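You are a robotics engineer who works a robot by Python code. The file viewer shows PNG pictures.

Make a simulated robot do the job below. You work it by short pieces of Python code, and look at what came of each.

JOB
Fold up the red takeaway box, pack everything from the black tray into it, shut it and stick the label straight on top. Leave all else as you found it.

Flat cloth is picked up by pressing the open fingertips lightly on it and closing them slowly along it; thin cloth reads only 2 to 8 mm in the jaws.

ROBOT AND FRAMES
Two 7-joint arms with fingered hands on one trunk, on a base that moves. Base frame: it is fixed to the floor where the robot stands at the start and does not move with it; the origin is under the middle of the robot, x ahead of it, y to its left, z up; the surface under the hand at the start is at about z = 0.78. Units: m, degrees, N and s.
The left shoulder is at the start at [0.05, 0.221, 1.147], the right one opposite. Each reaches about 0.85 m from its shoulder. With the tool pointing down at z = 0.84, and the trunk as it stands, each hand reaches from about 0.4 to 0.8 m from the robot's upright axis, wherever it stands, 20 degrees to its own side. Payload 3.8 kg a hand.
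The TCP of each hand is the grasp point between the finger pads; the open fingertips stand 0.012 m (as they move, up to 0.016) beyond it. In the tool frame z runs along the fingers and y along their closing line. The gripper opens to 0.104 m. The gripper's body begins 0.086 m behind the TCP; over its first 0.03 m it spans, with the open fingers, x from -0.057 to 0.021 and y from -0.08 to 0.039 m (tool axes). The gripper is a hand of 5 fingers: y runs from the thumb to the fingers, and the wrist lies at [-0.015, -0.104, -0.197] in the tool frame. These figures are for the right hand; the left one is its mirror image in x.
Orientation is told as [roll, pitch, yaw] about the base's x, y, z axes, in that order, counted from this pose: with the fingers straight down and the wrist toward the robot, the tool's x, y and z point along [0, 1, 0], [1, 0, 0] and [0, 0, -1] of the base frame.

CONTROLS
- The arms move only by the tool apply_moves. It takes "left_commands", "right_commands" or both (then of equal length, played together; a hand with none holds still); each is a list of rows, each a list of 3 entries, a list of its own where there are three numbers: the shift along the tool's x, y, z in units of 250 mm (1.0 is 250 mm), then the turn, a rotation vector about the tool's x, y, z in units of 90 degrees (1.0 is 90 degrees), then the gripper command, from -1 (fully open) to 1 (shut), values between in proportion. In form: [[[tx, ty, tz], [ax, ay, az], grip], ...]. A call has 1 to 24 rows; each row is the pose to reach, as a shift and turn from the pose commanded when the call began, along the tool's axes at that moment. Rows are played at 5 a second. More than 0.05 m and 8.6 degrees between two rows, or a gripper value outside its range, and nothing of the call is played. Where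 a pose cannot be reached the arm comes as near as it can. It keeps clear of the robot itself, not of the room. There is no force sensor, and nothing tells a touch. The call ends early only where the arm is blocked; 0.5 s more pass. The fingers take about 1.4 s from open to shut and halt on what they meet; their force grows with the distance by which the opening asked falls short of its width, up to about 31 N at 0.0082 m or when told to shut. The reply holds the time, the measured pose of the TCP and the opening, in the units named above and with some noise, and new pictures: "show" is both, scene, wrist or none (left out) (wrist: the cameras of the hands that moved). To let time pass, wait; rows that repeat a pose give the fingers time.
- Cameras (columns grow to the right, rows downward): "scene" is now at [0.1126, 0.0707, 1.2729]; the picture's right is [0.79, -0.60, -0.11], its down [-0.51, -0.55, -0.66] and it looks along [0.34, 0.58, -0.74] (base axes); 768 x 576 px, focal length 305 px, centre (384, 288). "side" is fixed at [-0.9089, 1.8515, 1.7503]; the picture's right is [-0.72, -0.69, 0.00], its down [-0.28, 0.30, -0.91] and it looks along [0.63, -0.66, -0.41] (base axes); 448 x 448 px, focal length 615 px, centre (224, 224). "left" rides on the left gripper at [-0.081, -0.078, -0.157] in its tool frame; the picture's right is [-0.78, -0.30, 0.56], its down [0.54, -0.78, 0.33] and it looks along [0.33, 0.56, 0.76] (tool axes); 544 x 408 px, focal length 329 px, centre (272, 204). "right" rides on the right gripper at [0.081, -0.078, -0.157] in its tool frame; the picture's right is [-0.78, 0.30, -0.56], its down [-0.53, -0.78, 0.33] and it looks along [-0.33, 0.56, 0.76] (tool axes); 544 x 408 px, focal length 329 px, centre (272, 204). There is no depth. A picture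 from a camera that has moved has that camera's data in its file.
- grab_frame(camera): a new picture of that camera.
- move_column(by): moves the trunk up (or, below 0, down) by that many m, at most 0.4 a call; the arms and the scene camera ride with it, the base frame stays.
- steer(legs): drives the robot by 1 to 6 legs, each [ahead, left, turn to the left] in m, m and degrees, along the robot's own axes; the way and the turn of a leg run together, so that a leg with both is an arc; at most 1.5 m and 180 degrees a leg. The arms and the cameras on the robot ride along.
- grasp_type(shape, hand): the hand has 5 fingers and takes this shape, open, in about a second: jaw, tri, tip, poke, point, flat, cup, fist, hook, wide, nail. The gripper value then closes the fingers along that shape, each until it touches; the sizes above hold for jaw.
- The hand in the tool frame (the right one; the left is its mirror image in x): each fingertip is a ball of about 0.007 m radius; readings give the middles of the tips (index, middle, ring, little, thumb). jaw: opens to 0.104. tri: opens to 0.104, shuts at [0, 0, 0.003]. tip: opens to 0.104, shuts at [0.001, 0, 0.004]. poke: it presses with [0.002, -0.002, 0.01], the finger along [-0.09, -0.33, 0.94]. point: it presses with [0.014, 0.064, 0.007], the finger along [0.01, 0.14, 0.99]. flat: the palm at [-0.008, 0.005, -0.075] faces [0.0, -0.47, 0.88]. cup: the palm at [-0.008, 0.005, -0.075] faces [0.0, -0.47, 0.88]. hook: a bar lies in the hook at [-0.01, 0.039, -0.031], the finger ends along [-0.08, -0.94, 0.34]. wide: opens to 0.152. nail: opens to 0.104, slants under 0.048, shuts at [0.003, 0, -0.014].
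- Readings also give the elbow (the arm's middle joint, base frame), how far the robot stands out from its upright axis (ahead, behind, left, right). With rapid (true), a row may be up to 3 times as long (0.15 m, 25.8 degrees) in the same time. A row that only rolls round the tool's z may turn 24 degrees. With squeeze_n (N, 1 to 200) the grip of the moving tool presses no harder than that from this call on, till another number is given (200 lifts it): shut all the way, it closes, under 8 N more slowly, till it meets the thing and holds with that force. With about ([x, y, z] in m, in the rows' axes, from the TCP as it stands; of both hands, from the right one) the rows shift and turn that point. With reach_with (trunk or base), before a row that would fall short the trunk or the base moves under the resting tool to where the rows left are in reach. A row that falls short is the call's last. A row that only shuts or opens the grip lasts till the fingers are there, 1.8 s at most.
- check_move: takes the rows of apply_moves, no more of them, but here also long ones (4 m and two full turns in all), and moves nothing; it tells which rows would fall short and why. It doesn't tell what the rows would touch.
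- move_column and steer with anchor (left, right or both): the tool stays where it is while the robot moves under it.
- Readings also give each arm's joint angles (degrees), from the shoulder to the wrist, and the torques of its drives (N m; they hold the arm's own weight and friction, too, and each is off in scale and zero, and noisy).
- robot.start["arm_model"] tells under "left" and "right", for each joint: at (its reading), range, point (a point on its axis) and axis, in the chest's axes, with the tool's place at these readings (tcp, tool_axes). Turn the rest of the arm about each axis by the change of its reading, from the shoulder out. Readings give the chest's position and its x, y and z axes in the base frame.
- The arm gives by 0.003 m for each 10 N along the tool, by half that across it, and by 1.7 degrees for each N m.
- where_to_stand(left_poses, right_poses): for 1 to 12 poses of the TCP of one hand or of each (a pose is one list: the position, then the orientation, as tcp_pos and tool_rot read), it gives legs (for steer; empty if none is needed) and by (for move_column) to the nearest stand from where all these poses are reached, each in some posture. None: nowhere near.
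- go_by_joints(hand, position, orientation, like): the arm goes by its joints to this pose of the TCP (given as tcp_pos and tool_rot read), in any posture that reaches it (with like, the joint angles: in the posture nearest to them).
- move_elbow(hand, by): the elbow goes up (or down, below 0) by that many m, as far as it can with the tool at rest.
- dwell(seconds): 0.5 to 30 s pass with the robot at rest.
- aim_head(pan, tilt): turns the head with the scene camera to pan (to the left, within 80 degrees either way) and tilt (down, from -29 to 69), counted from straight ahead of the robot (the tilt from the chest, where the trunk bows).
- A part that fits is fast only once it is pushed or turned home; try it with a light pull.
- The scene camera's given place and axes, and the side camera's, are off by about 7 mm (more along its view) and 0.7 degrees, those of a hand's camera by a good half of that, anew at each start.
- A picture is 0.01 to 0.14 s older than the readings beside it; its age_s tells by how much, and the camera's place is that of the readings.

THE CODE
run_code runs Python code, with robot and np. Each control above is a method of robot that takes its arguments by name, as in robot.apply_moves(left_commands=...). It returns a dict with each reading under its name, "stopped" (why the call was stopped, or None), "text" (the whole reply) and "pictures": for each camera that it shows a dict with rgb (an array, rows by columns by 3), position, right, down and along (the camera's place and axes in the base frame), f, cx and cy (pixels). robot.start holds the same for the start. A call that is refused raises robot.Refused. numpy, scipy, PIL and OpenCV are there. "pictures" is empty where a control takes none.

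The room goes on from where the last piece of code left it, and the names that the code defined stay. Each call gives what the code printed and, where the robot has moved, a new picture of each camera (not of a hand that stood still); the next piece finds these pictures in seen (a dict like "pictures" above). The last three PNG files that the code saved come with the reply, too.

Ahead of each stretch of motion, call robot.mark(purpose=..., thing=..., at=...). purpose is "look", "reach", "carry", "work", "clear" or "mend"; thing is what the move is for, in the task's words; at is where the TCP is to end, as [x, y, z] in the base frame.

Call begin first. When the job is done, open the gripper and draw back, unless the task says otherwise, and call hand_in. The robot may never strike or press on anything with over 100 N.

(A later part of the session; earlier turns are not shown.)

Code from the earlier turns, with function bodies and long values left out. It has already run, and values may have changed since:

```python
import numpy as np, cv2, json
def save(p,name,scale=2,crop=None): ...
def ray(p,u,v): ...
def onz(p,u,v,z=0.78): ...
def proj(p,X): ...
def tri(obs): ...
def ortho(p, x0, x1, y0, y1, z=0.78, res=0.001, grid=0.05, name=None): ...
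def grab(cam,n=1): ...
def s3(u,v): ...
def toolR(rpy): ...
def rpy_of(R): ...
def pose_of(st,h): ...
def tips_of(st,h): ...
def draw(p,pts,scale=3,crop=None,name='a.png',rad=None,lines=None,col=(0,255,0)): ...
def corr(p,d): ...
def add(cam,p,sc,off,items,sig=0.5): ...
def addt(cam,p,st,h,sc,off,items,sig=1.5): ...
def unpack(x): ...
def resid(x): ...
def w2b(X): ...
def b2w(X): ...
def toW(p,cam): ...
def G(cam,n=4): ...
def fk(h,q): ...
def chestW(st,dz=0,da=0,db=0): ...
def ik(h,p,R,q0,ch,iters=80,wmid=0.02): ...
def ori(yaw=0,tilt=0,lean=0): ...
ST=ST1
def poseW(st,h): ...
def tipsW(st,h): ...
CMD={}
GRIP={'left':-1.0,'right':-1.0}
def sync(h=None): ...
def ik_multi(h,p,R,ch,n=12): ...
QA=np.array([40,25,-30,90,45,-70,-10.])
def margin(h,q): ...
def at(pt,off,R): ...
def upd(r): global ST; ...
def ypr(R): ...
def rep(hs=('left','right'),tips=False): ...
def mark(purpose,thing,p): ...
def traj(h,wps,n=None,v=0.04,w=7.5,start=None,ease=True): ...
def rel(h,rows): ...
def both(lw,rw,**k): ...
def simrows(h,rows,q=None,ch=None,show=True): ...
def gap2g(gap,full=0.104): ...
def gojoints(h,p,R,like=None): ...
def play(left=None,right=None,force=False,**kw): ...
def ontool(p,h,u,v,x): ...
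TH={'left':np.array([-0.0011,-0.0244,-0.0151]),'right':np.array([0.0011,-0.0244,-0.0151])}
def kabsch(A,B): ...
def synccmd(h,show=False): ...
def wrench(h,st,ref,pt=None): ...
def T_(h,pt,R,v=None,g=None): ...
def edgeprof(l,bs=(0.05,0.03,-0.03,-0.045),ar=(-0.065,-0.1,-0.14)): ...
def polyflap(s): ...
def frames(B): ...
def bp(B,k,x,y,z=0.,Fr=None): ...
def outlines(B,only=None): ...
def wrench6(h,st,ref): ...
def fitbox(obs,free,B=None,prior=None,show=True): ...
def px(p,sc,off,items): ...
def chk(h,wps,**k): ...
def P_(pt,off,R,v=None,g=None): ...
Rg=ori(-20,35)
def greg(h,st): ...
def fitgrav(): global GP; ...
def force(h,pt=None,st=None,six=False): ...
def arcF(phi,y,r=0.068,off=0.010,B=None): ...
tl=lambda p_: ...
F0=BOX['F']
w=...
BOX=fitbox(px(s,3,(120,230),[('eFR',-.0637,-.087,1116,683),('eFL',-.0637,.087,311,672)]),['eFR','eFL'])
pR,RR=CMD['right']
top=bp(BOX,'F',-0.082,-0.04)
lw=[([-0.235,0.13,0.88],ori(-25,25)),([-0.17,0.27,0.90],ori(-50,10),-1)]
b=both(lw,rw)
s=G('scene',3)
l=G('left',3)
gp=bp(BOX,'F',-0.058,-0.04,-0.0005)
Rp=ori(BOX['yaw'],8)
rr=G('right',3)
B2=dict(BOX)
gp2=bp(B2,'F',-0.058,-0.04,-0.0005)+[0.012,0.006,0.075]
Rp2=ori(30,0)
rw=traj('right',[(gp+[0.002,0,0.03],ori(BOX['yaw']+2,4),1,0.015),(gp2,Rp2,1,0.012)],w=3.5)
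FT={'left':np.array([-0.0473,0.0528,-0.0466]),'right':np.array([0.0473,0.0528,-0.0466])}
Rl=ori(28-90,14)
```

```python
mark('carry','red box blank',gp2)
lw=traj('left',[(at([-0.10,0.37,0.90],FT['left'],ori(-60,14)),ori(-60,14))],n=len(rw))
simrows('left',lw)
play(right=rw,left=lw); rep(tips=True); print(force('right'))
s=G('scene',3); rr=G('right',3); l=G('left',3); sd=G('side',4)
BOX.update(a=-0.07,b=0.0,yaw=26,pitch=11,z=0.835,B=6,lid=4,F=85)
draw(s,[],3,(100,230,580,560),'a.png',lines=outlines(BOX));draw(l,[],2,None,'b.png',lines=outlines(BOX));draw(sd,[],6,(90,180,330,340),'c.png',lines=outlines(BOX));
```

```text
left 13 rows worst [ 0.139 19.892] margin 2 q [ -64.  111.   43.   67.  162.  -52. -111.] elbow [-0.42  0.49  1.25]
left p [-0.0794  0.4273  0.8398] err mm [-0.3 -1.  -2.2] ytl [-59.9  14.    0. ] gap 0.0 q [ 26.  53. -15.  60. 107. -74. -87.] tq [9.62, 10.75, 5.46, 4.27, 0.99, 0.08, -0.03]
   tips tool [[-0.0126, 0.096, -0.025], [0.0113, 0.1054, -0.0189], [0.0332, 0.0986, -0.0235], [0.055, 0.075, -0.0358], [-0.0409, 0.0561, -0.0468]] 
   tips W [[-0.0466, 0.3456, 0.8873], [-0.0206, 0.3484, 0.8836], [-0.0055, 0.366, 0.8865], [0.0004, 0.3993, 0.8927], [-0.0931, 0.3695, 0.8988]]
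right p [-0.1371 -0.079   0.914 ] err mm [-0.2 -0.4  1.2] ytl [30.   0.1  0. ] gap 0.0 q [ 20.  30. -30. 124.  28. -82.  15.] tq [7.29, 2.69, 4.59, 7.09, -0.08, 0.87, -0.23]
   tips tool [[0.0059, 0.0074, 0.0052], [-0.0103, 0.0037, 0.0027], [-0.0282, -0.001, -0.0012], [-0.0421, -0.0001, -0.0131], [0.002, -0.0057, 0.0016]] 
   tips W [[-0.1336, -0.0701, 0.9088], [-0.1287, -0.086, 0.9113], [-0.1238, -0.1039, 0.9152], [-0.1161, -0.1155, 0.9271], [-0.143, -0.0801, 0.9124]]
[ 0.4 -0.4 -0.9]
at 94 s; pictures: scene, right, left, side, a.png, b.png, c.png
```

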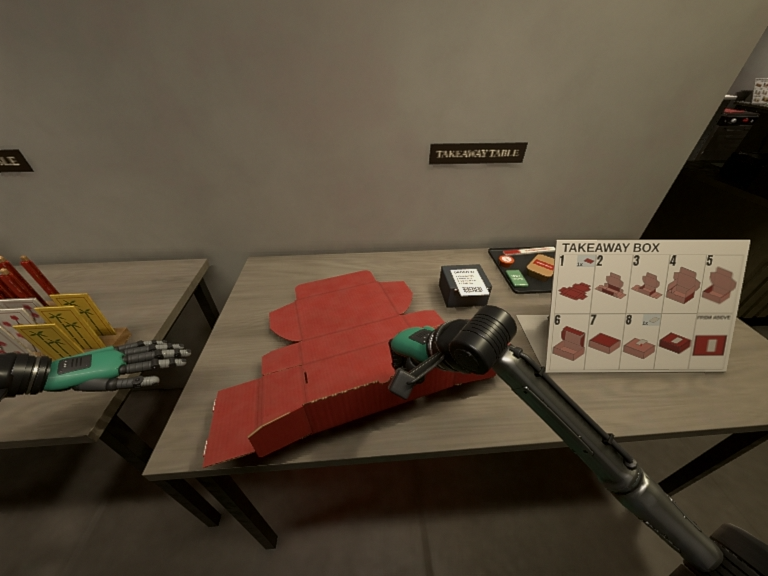

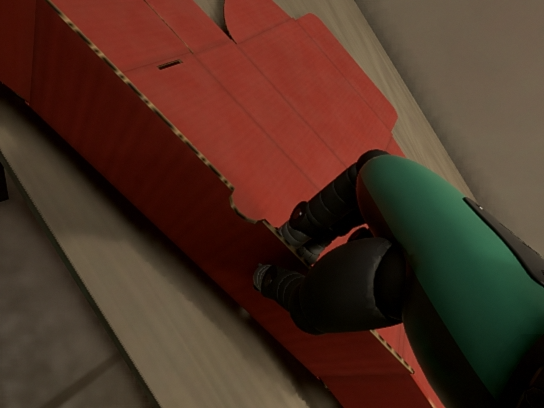

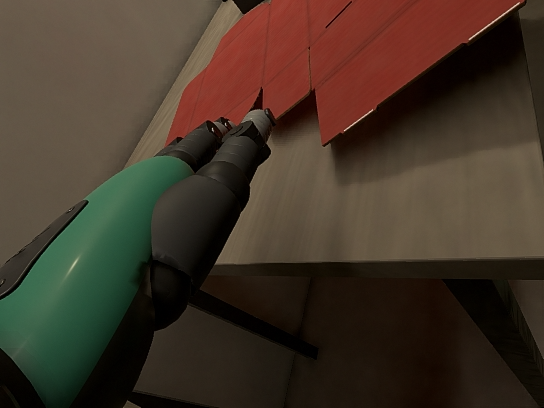

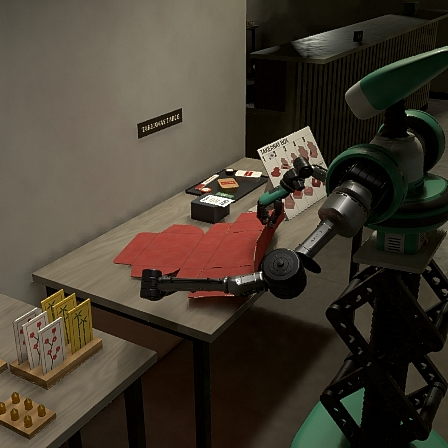

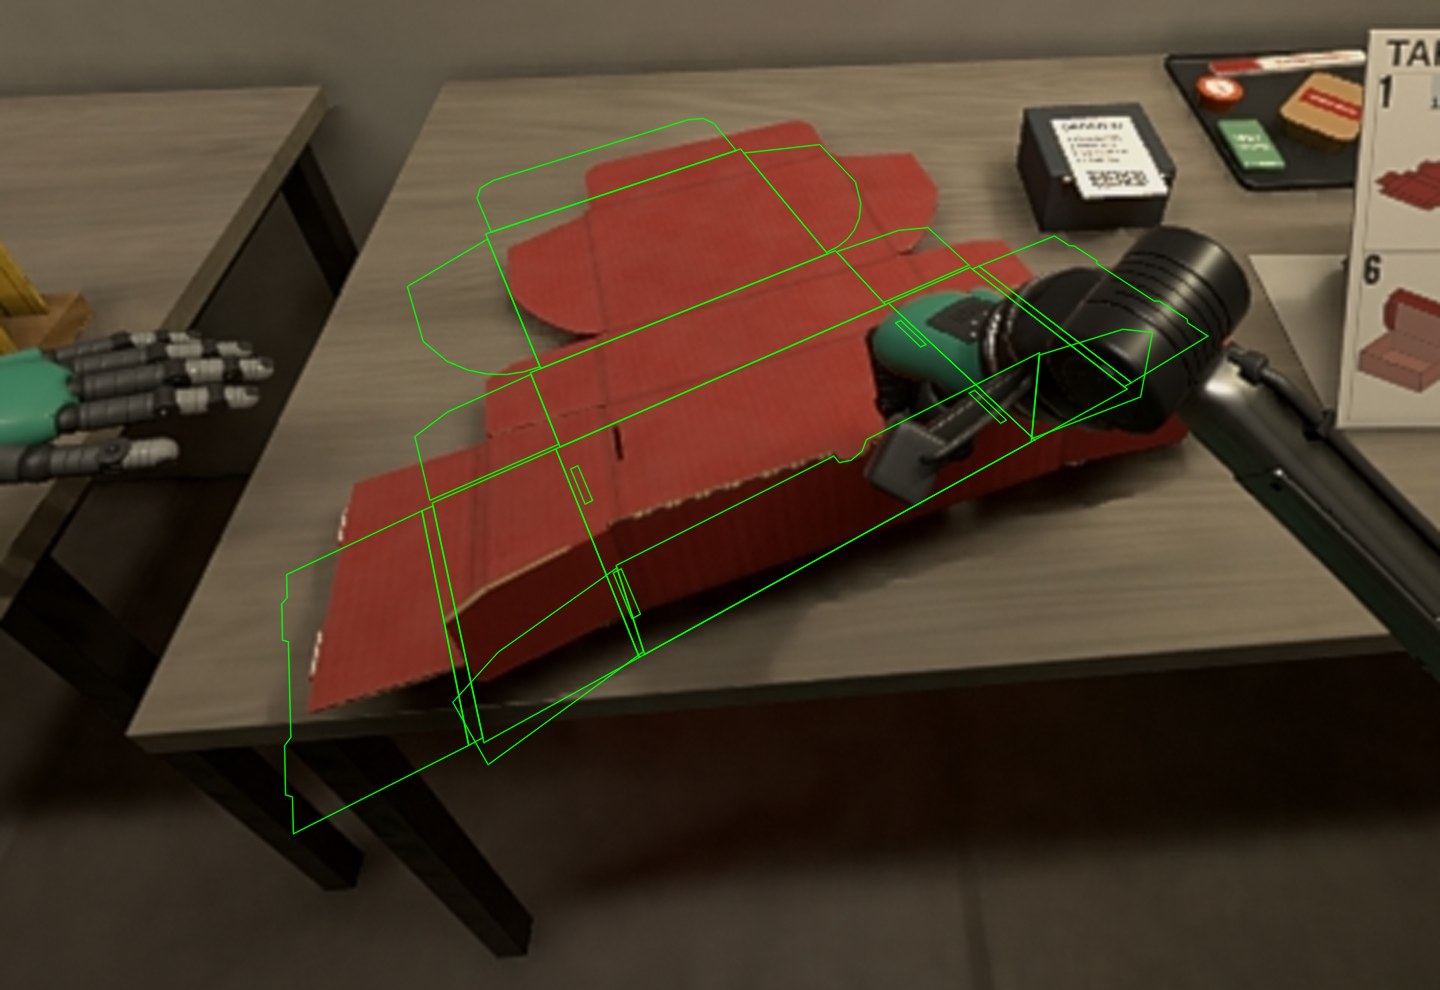

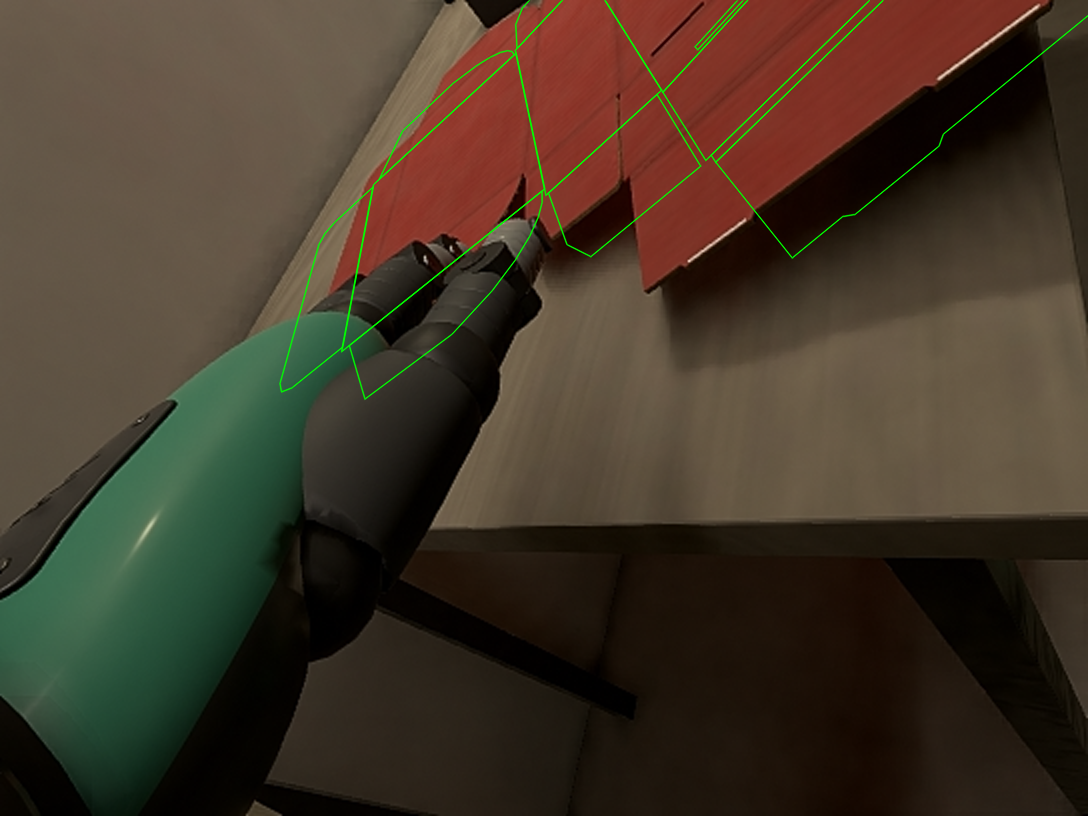

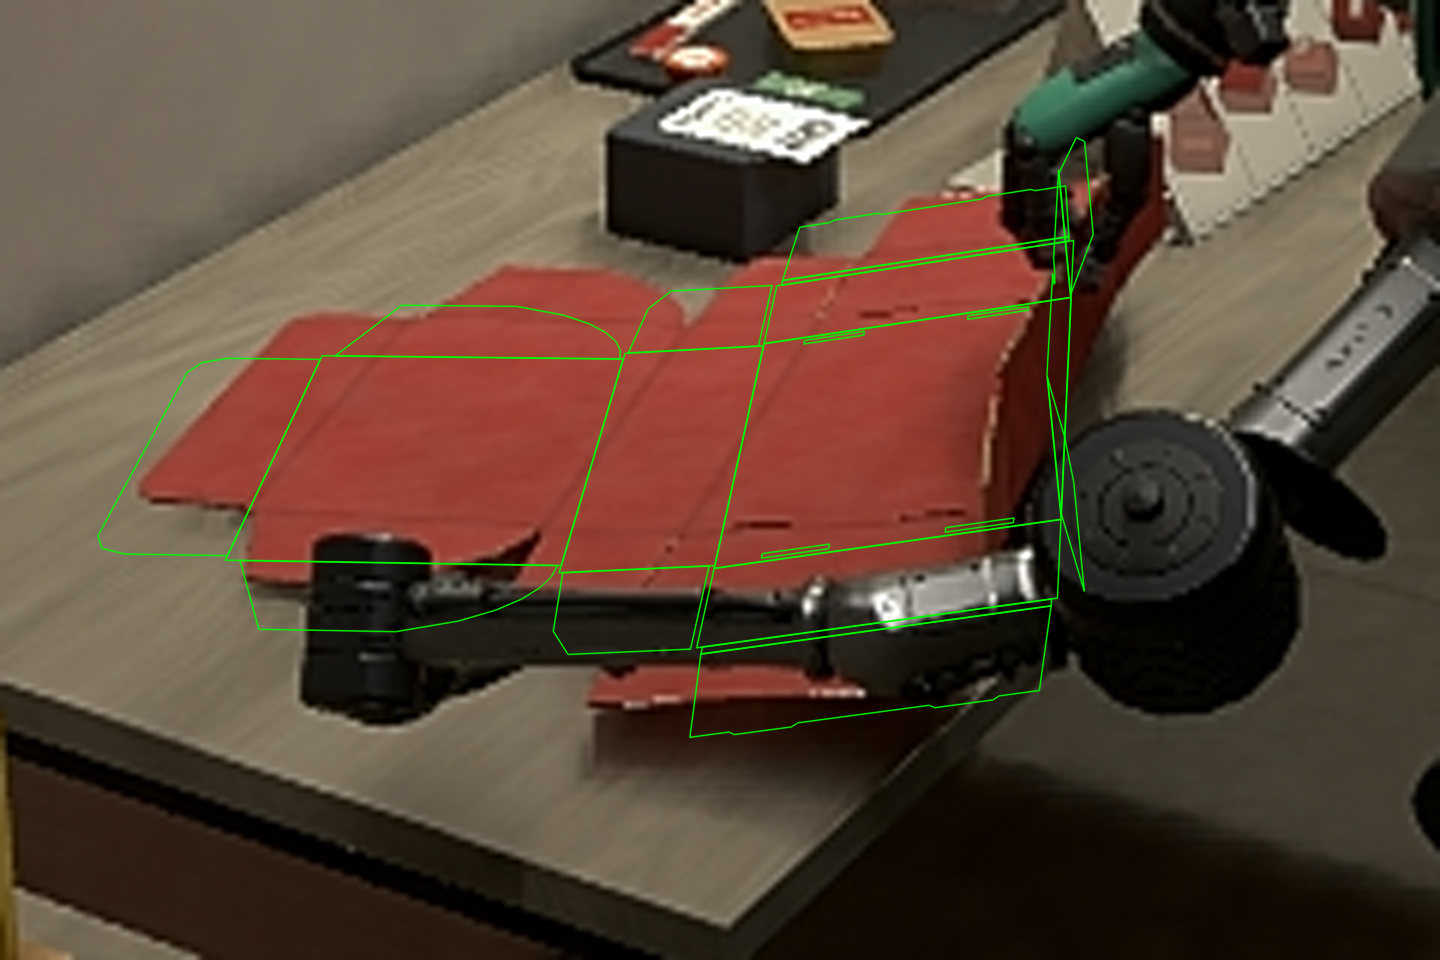

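```python
obs=px(s,3,(100,230),[('IL',.0853,.0807,354,484),('IL',-.0853,.0807,309,712),('fL',.1465,.073,509,250),('fR',.1465,-.073,913,153),('base',.049,.1314,618,443),('base',.0939,.1364,604,406),('F',-.082,.135,612,524),('eBL',.0656,.087,486,378),('lid',.002,.127,606,333)])
obs+=px(l,2,(0,0),[('IL',.0853,.0807,646,291),('base',.0939,.1364,619,96),('lid',.002,.127,524,174),('base',.049,.1314,677,28)])
obs+=px(sd,6,(90,180),[('IL',.0853,.0807,588,705),('fL',.1465,.073,243,579),('fR',.1465,-.073,505,265),('lid',.002,.127,541,531),('base',.049,.1314,762,525),('base',-.049,.1314,932,516),('base',.049,-.1314,889,313)])
obs+=px(rr,1,(0,0),[('base',.049,.1314,170,65),('F',-.082,.0105,233,190)])
BOX.update(yaw=13,a=-0.04,b=-0.02)
BOX=fitbox(obs,['a','b','yaw','z','pitch','roll','B','lid','F','SL','fL','eBL'],prior=dict(SL=(0,3),fL=(0,3),eBL=(0,3),B=(3,5),lid=(3,5)))
for k,x,y in[('base',-.092,.138),('base',.092,.138),('B',.083,.135),('eBL',.065,.087),('eBL',.003,.087),('fL',.075,.073),('fL',.146,.073),('tuck',.076,.1),('tuck',.076,-.1),('IL',.085,.08),('IR',.085,-.08),('IR',-.085,-.08)]: print(k,bp(BOX,k,x,y))
draw(s,[],3,(100,230,580,560),'a.png',lines=outlines(BOX));
```

```text
{'a': -0.0655, 'b': -0.0202, 'yaw': 14.3048, 'z': 0.8374, 'pitch': 12.2014, 'roll': -1.763, 'B': 3.5554, 'lid': 4.2397, 'F': 82.5301, 'SL': -0.2933, 'fL': -0.3758, 'eBL': 1.2058} res 1.6 
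base [-0.1876  0.091   0.8527]
base [-0.0134  0.1355  0.8139]
B [0.0669 0.153  0.8015]
eBL [0.0279 0.2328 0.8034]
eBL [-0.0315  0.2175  0.8127]
fL [0.1228 0.2346 0.7933]
fL [0.1913 0.2524 0.7878]
tuck [0.3238 0.1835 0.7828]
tuck [ 0.3744 -0.0099  0.7888]
IL [-0.0632  0.2981  0.8094]
IR [ 0.093  -0.2975  0.8287]
IR [-0.068  -0.3385  0.8647]
at 94 s; pictures: a.png
```

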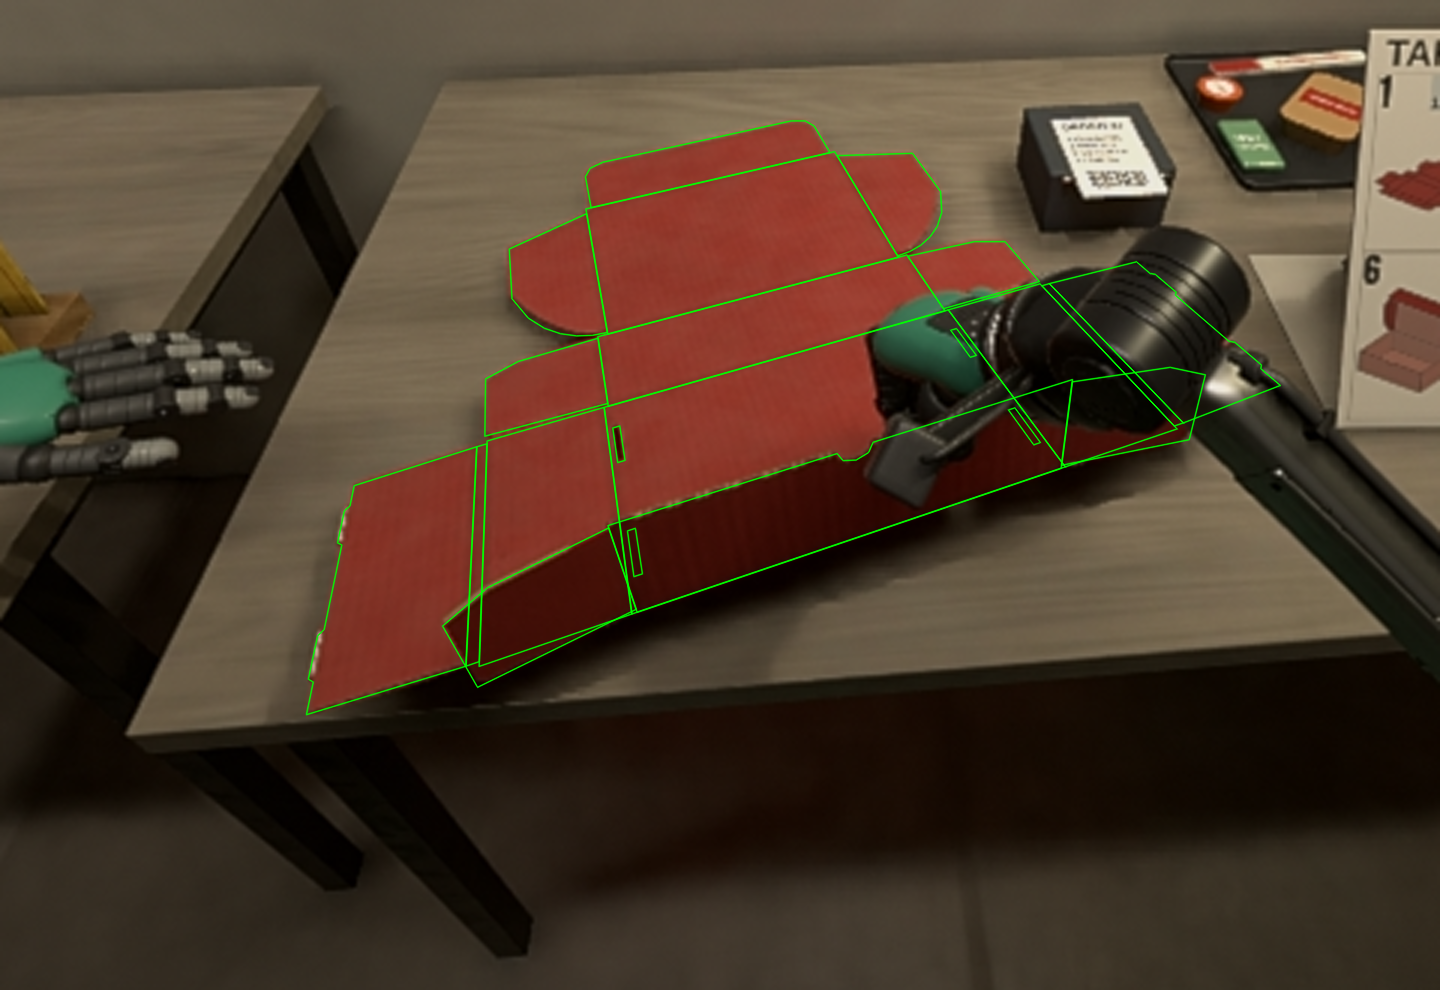

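```python
FT['left']=np.array([-0.0409,0.0561,-0.0468]); FM={'left':np.array([0.0113,0.1054,-0.0189])}
B2=dict(BOX); B2.update(a=-0.075,b=-0.005,yaw=27,pitch=0,roll=0,z=0.7813)
Rl=ori(27-90,18)
pin=bp(B2,'base',0.092+0.068,0.29,0.03)
rw=[([-0.135,-0.075,0.965],ori(46,-4),1,0.008)]
lw=[P_(pin,FT['left'],Rl,0.02)]
b=both(lw,rw,w=3); simrows('left',b['left']); simrows('right',b['right'])
mark('reach','back wall of the red box',lw[-1][0])
play(**b); rep(tips=True); print(force('right'))
s=G('scene',3); rr=G('right',3); l=G('left',3); sd=G('side',4)
BOX.update(a=-0.06,b=-0.005,yaw=27,pitch=18,z=0.878,roll=-1.5)
draw(s,[],3,(100,230,580,560),'a.png',lines=outlines(BOX));draw(l,[],2,None,'b.png',lines=outlines(BOX));draw(sd,[],6,(90,180,330,340),'c.png',lines=outlines(BOX));
```

```text
left 8 rows worst [0.    0.015] margin 21 q [  44.   33.  -15.   23.   95.  -78. -109.] elbow [-0.36  0.38  1.05]
right 8 rows worst [0.    0.002] margin 20 q [ 41.  41. -41. 121.  53. -82.  10.] elbow [-0.37 -0.39  1.05]
left p [-0.0446  0.3787  0.7482] err mm [ 0.7 -0.6 -1.3] ytl [-63.3  18.2   0.2] gap 0.0 q [  44.   34.  -21.   24.  101.  -76. -109.] tq [12.18, 6.93, 2.48, 4.77, 1.11, -0.35, -0.03]
   tips tool [[-0.0126, 0.096, -0.025], [0.0113, 0.1054, -0.0189], [0.0332, 0.0986, -0.0235], [0.055, 0.075, -0.0358], [-0.0409, 0.0561, -0.0468]] 
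   tips W [[-0.0185, 0.2984, 0.8019], [0.0077, 0.2995, 0.7991], [0.0237, 0.3164, 0.8014], [0.0313, 0.3497, 0.8058], [-0.0639, 0.3256, 0.81]]
right p [-0.1346 -0.0752  0.9633] err mm [ 0.4 -0.2 -1.7] ytl [46.1 -4.   0.3] gap 0.0 q [ 32.  29. -29. 121.  46. -91.   2.] tq [9.57, 1.31, 4.99, 6.0, 0.0, 0.75, -0.2]
   tips tool [[0.0059, 0.0074, 0.0052], [-0.0098, 0.0037, 0.0029], [-0.0264, 0.0004, -0.0016], [-0.0421, -0.0001, -0.0131], [0.002, -0.0057, 0.0016]] 
   tips W [[-0.134, -0.066, 0.9576], [-0.1251, -0.0795, 0.9601], [-0.1152, -0.0932, 0.9647], [-0.1036, -0.1039, 0.9762], [-0.14, -0.078, 0.9621]]
[ 0.3  0.  -0.9]
at 96 s; pictures: scene, right, left, side, a.png, b.png, c.png
```

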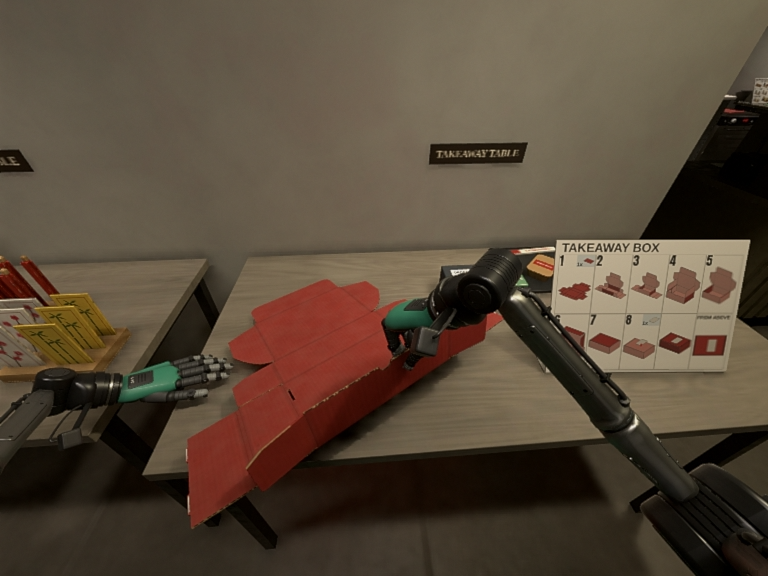

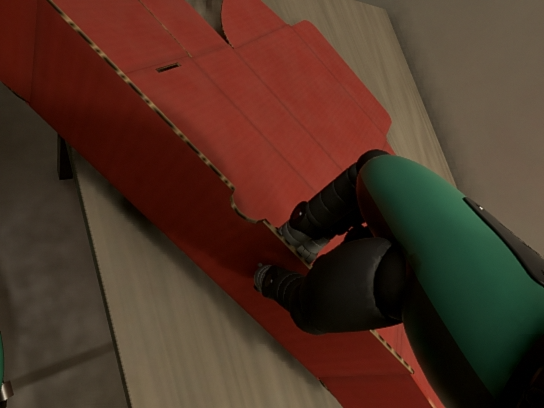

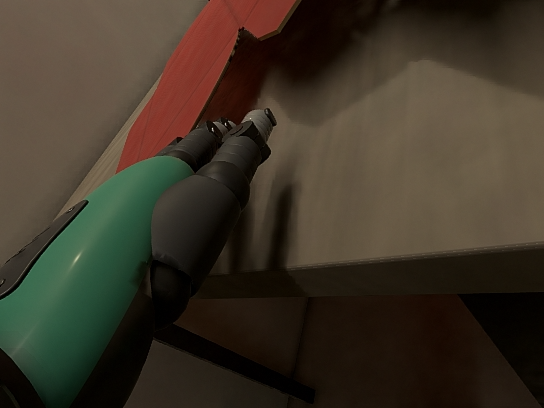

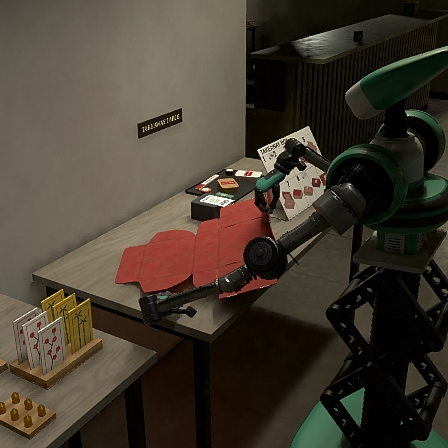

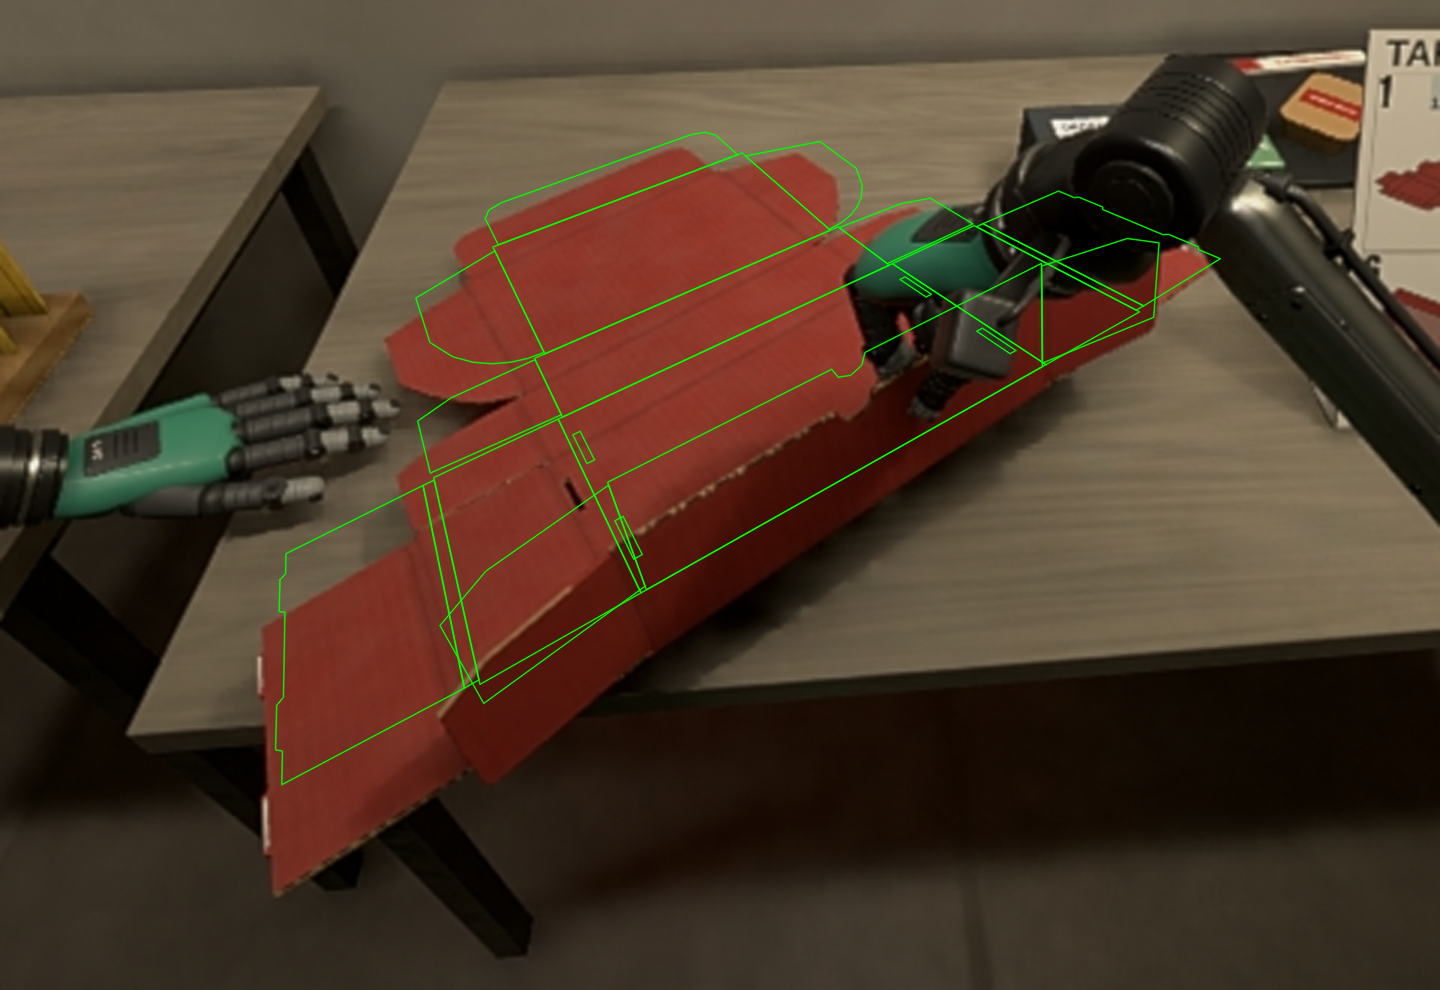

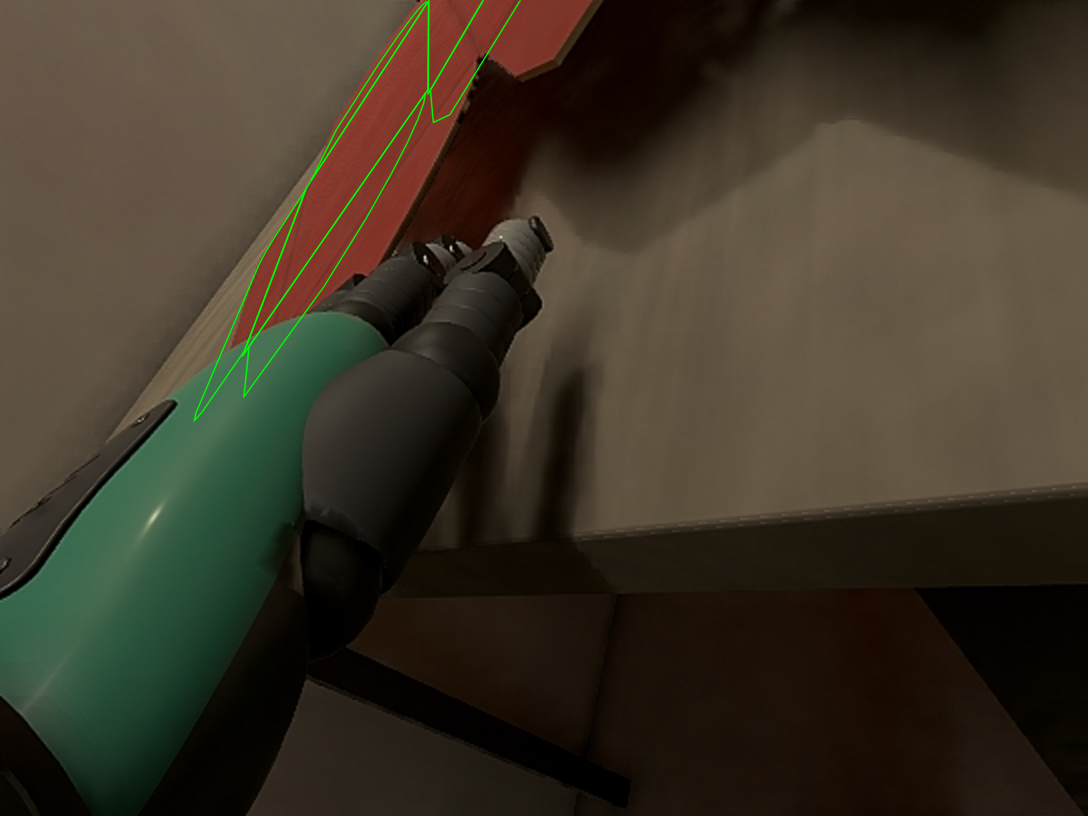

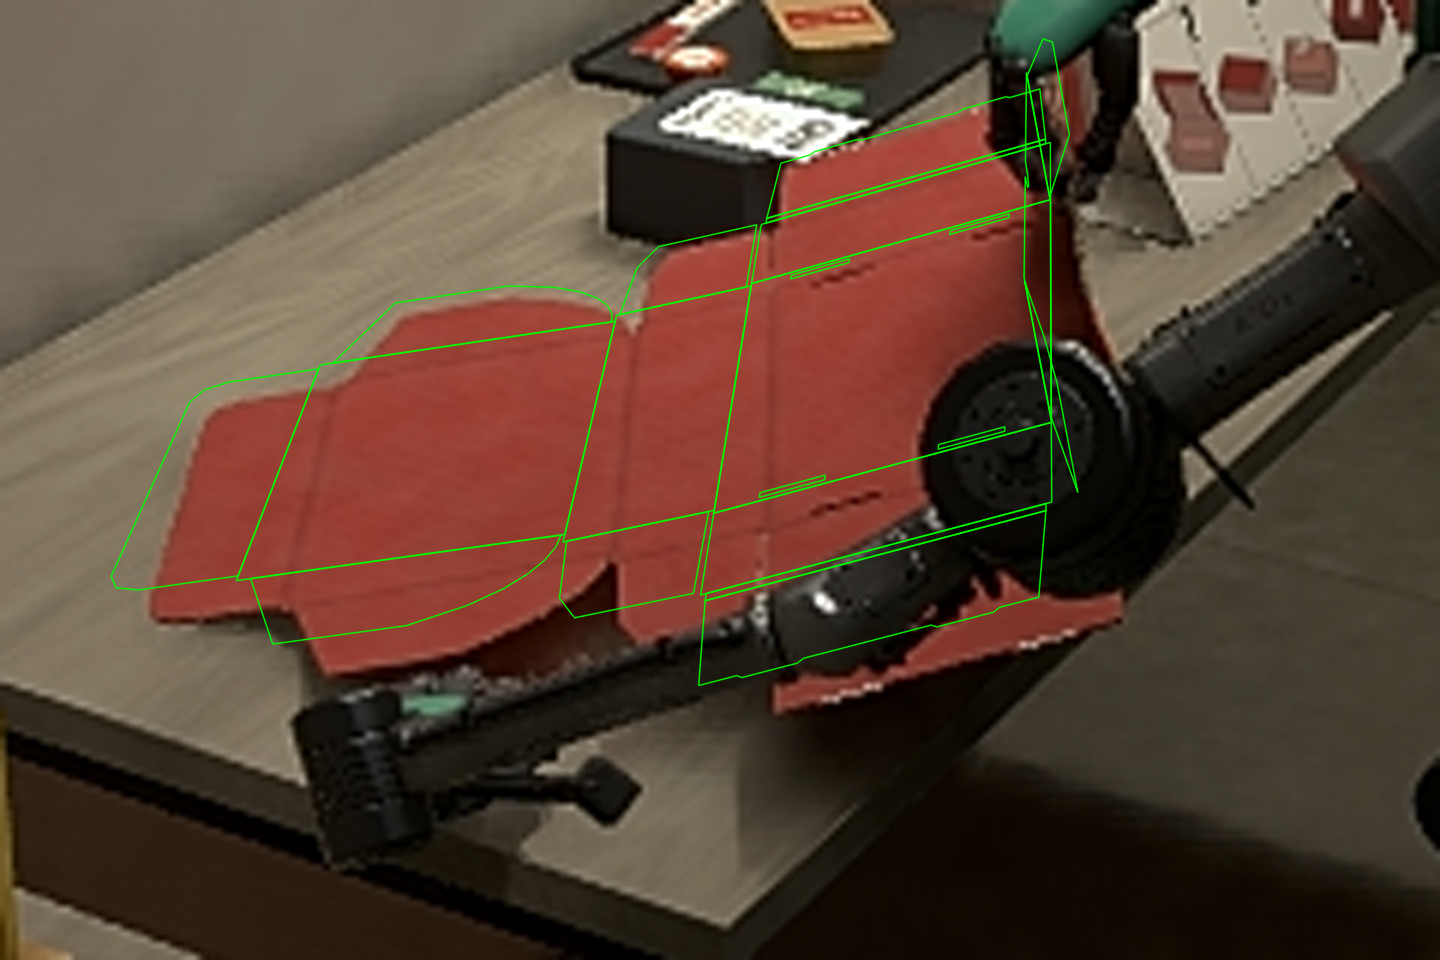

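```python
obs=px(s,3,(100,230),[('IL',.0853,.0807,262,626),('IL',-.0853,.0807,275,894),('fL',.1465,.073,385,341),('fR',.1465,-.073,799,152),('base',.049,.1314,575,495),('base',.0939,.1364,547,463),('F',-.082,.135,610,549),('eBL',.0656,.087,398,481),('lid',.002,.127,523,398)])
obs+=px(l,2,(0,0),[('lid',.002,.127,480,57),('eBL',.0656,.087,555,63),('eBL',.0768,.0624,520,76)])
obs+=px(sd,6,(90,180),[('IL',.0853,.0807,775,711),('IL',-.0853,.0807,1123,620),('fL',.1465,.073,327,674),('fR',.1465,-.073,401,315),('lid',.002,.127,612,562),('base',.049,.1314,846,504),('base',.049,-.1314,843,275),('base',-.049,-.1314,1003,229)])
obs+=px(rr,1,(0,0),[('base',.049,.1314,168,68),('F',-.082,.0105,233,190)])
BOX=fitbox(obs,['a','b','yaw','z','pitch','roll','B','lid','F','SL','fL','eBL'],prior=dict(SL=(0,3),fL=(0,3),eBL=(0,3),B=(3,5),lid=(3,5)))
for k,x,y in[('base',-.092,.138),('base',.092,.138),('B',.083,.135),('eBL',.065,.087),('eBL',.003,.087),('fL',.075,.073),('fL',.146,.073),('tuck',.076,.1),('tuck',.076,-.1),('IL',.085,.08),('IR',.085,-.08),('IR',-.085,-.08)]: print(k,bp(BOX,k,x,y))
print(bp(BOX,'F',-0.058,-0.04),CMD['right'][0])
```

```text
{'a': -0.0868, 'b': -0.003, 'yaw': 30.1322, 'z': 0.879, 'pitch': 17.0634, 'roll': -2.6211, 'B': 1.7136, 'lid': 5.7869, 'F': 83.3553, 'SL': 0.5159, 'fL': 0.2152, 'eBL': -0.4022} res 1.3 
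base [-0.2337  0.0711  0.8999]
base [-0.0816  0.1594  0.8459]
B [-0.0109  0.1971  0.8241]
eBL [-0.0706  0.2628  0.8245]
eBL [-0.1223  0.2328  0.8409]
fL [0.0196 0.2904 0.809 ]
fL [0.0799 0.3259 0.7972]
tuck [0.2255 0.2956 0.7829]
tuck [0.3281 0.1242 0.7916]
IL [-0.1742  0.3021  0.842 ]
IR [ 0.1415 -0.2263  0.8675]
IR [ 0.0009 -0.3079  0.9174]
[-0.1346 -0.0739  0.9647] [-0.135 -0.075  0.965]
at 96 s; pictures: none, as the robot has not moved
```

```python
B2=dict(BOX); B2.update(a=-0.085,b=-0.002,yaw=30,pitch=0,roll=0,z=0.7813,B=0,lid=0,F=78)
Rl=ori(30-90,18)
lw=[P_(bp(B2,'base',0.092+0.066,0.25,0.024),FT['left'],Rl,0.018),P_(bp(B2,'base',0.092+0.066,0.112,0.024),FT['left'],Rl,0.016)]
t=traj('left',lw); simrows('left',t)
mark('reach','back wall of the red box',lw[-1][0])
play(left=t); rep(tips=True); print(force('right'),force('left',tipsW(ST,'left')[0]))
s=G('scene',3); rr=G('right',3); l=G('left',3); sd=G('side',4)
draw(s,tipsW(ST,'left'),3,(100,230,580,560),'a.png',0.007,lines=outlines(BOX));draw(l,[],2,None,'b.png',lines=outlines(BOX));draw(sd,[],6,(90,180,330,340),'c.png',lines=outlines(BOX));
```

```text
left 12 rows worst [0.    0.005] margin 31 q [ 39.  22. -17.  41.  87. -62. -90.] elbow [-0.36  0.32  1.01]
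left p [0.0116 0.228  0.7442] err mm [-0.2 -0.1  0.7] ytl [-60.1  18.5  -0.3] gap 0.0 q [ 40.  26. -26.  42.  97. -59. -90.] tq [13.62, 4.51, 3.18, 5.76, 0.96, 0.06, -0.01]
   tips tool [[-0.0126, 0.096, -0.025], [0.0113, 0.1054, -0.0189], [0.0332, 0.0986, -0.0235], [0.0551, 0.0766, -0.0373], [-0.0409, 0.0561, -0.0468]] 
   tips W [[0.0423, 0.1498, 0.7984], [0.0684, 0.1523, 0.7955], [0.0835, 0.1701, 0.7976], [0.0899, 0.2029, 0.8036], [-0.0045, 0.1745, 0.8066]]
right p [-0.1344 -0.0748  0.9635] err mm [ 0.6  0.2 -1.5] ytl [46.1 -4.1  0.3] gap 0.0 q [ 32.  29. -29. 121.  46. -91.   2.] tq [8.79, 2.73, 4.89, 5.7, 0.05, 0.73, -0.3]
   tips tool [[0.0056, 0.006, 0.0051], [-0.0109, 0.0043, 0.0036], [-0.0274, -0.0006, -0.0001], [-0.0421, -0.0001, -0.0131], [0.0002, -0.0071, 0.0023]] 
   tips W [[-0.1345, -0.0669, 0.958], [-0.1238, -0.0795, 0.9595], [-0.1151, -0.0943, 0.9635], [-0.1034, -0.1035, 0.9764], [-0.1396, -0.0799, 0.9617]]
[ 0.2 -0.1  0.2] [ 0.2 -0.6 -0.5]
at 99 s; pictures: scene, left, side, a.png, b.png, c.png
```

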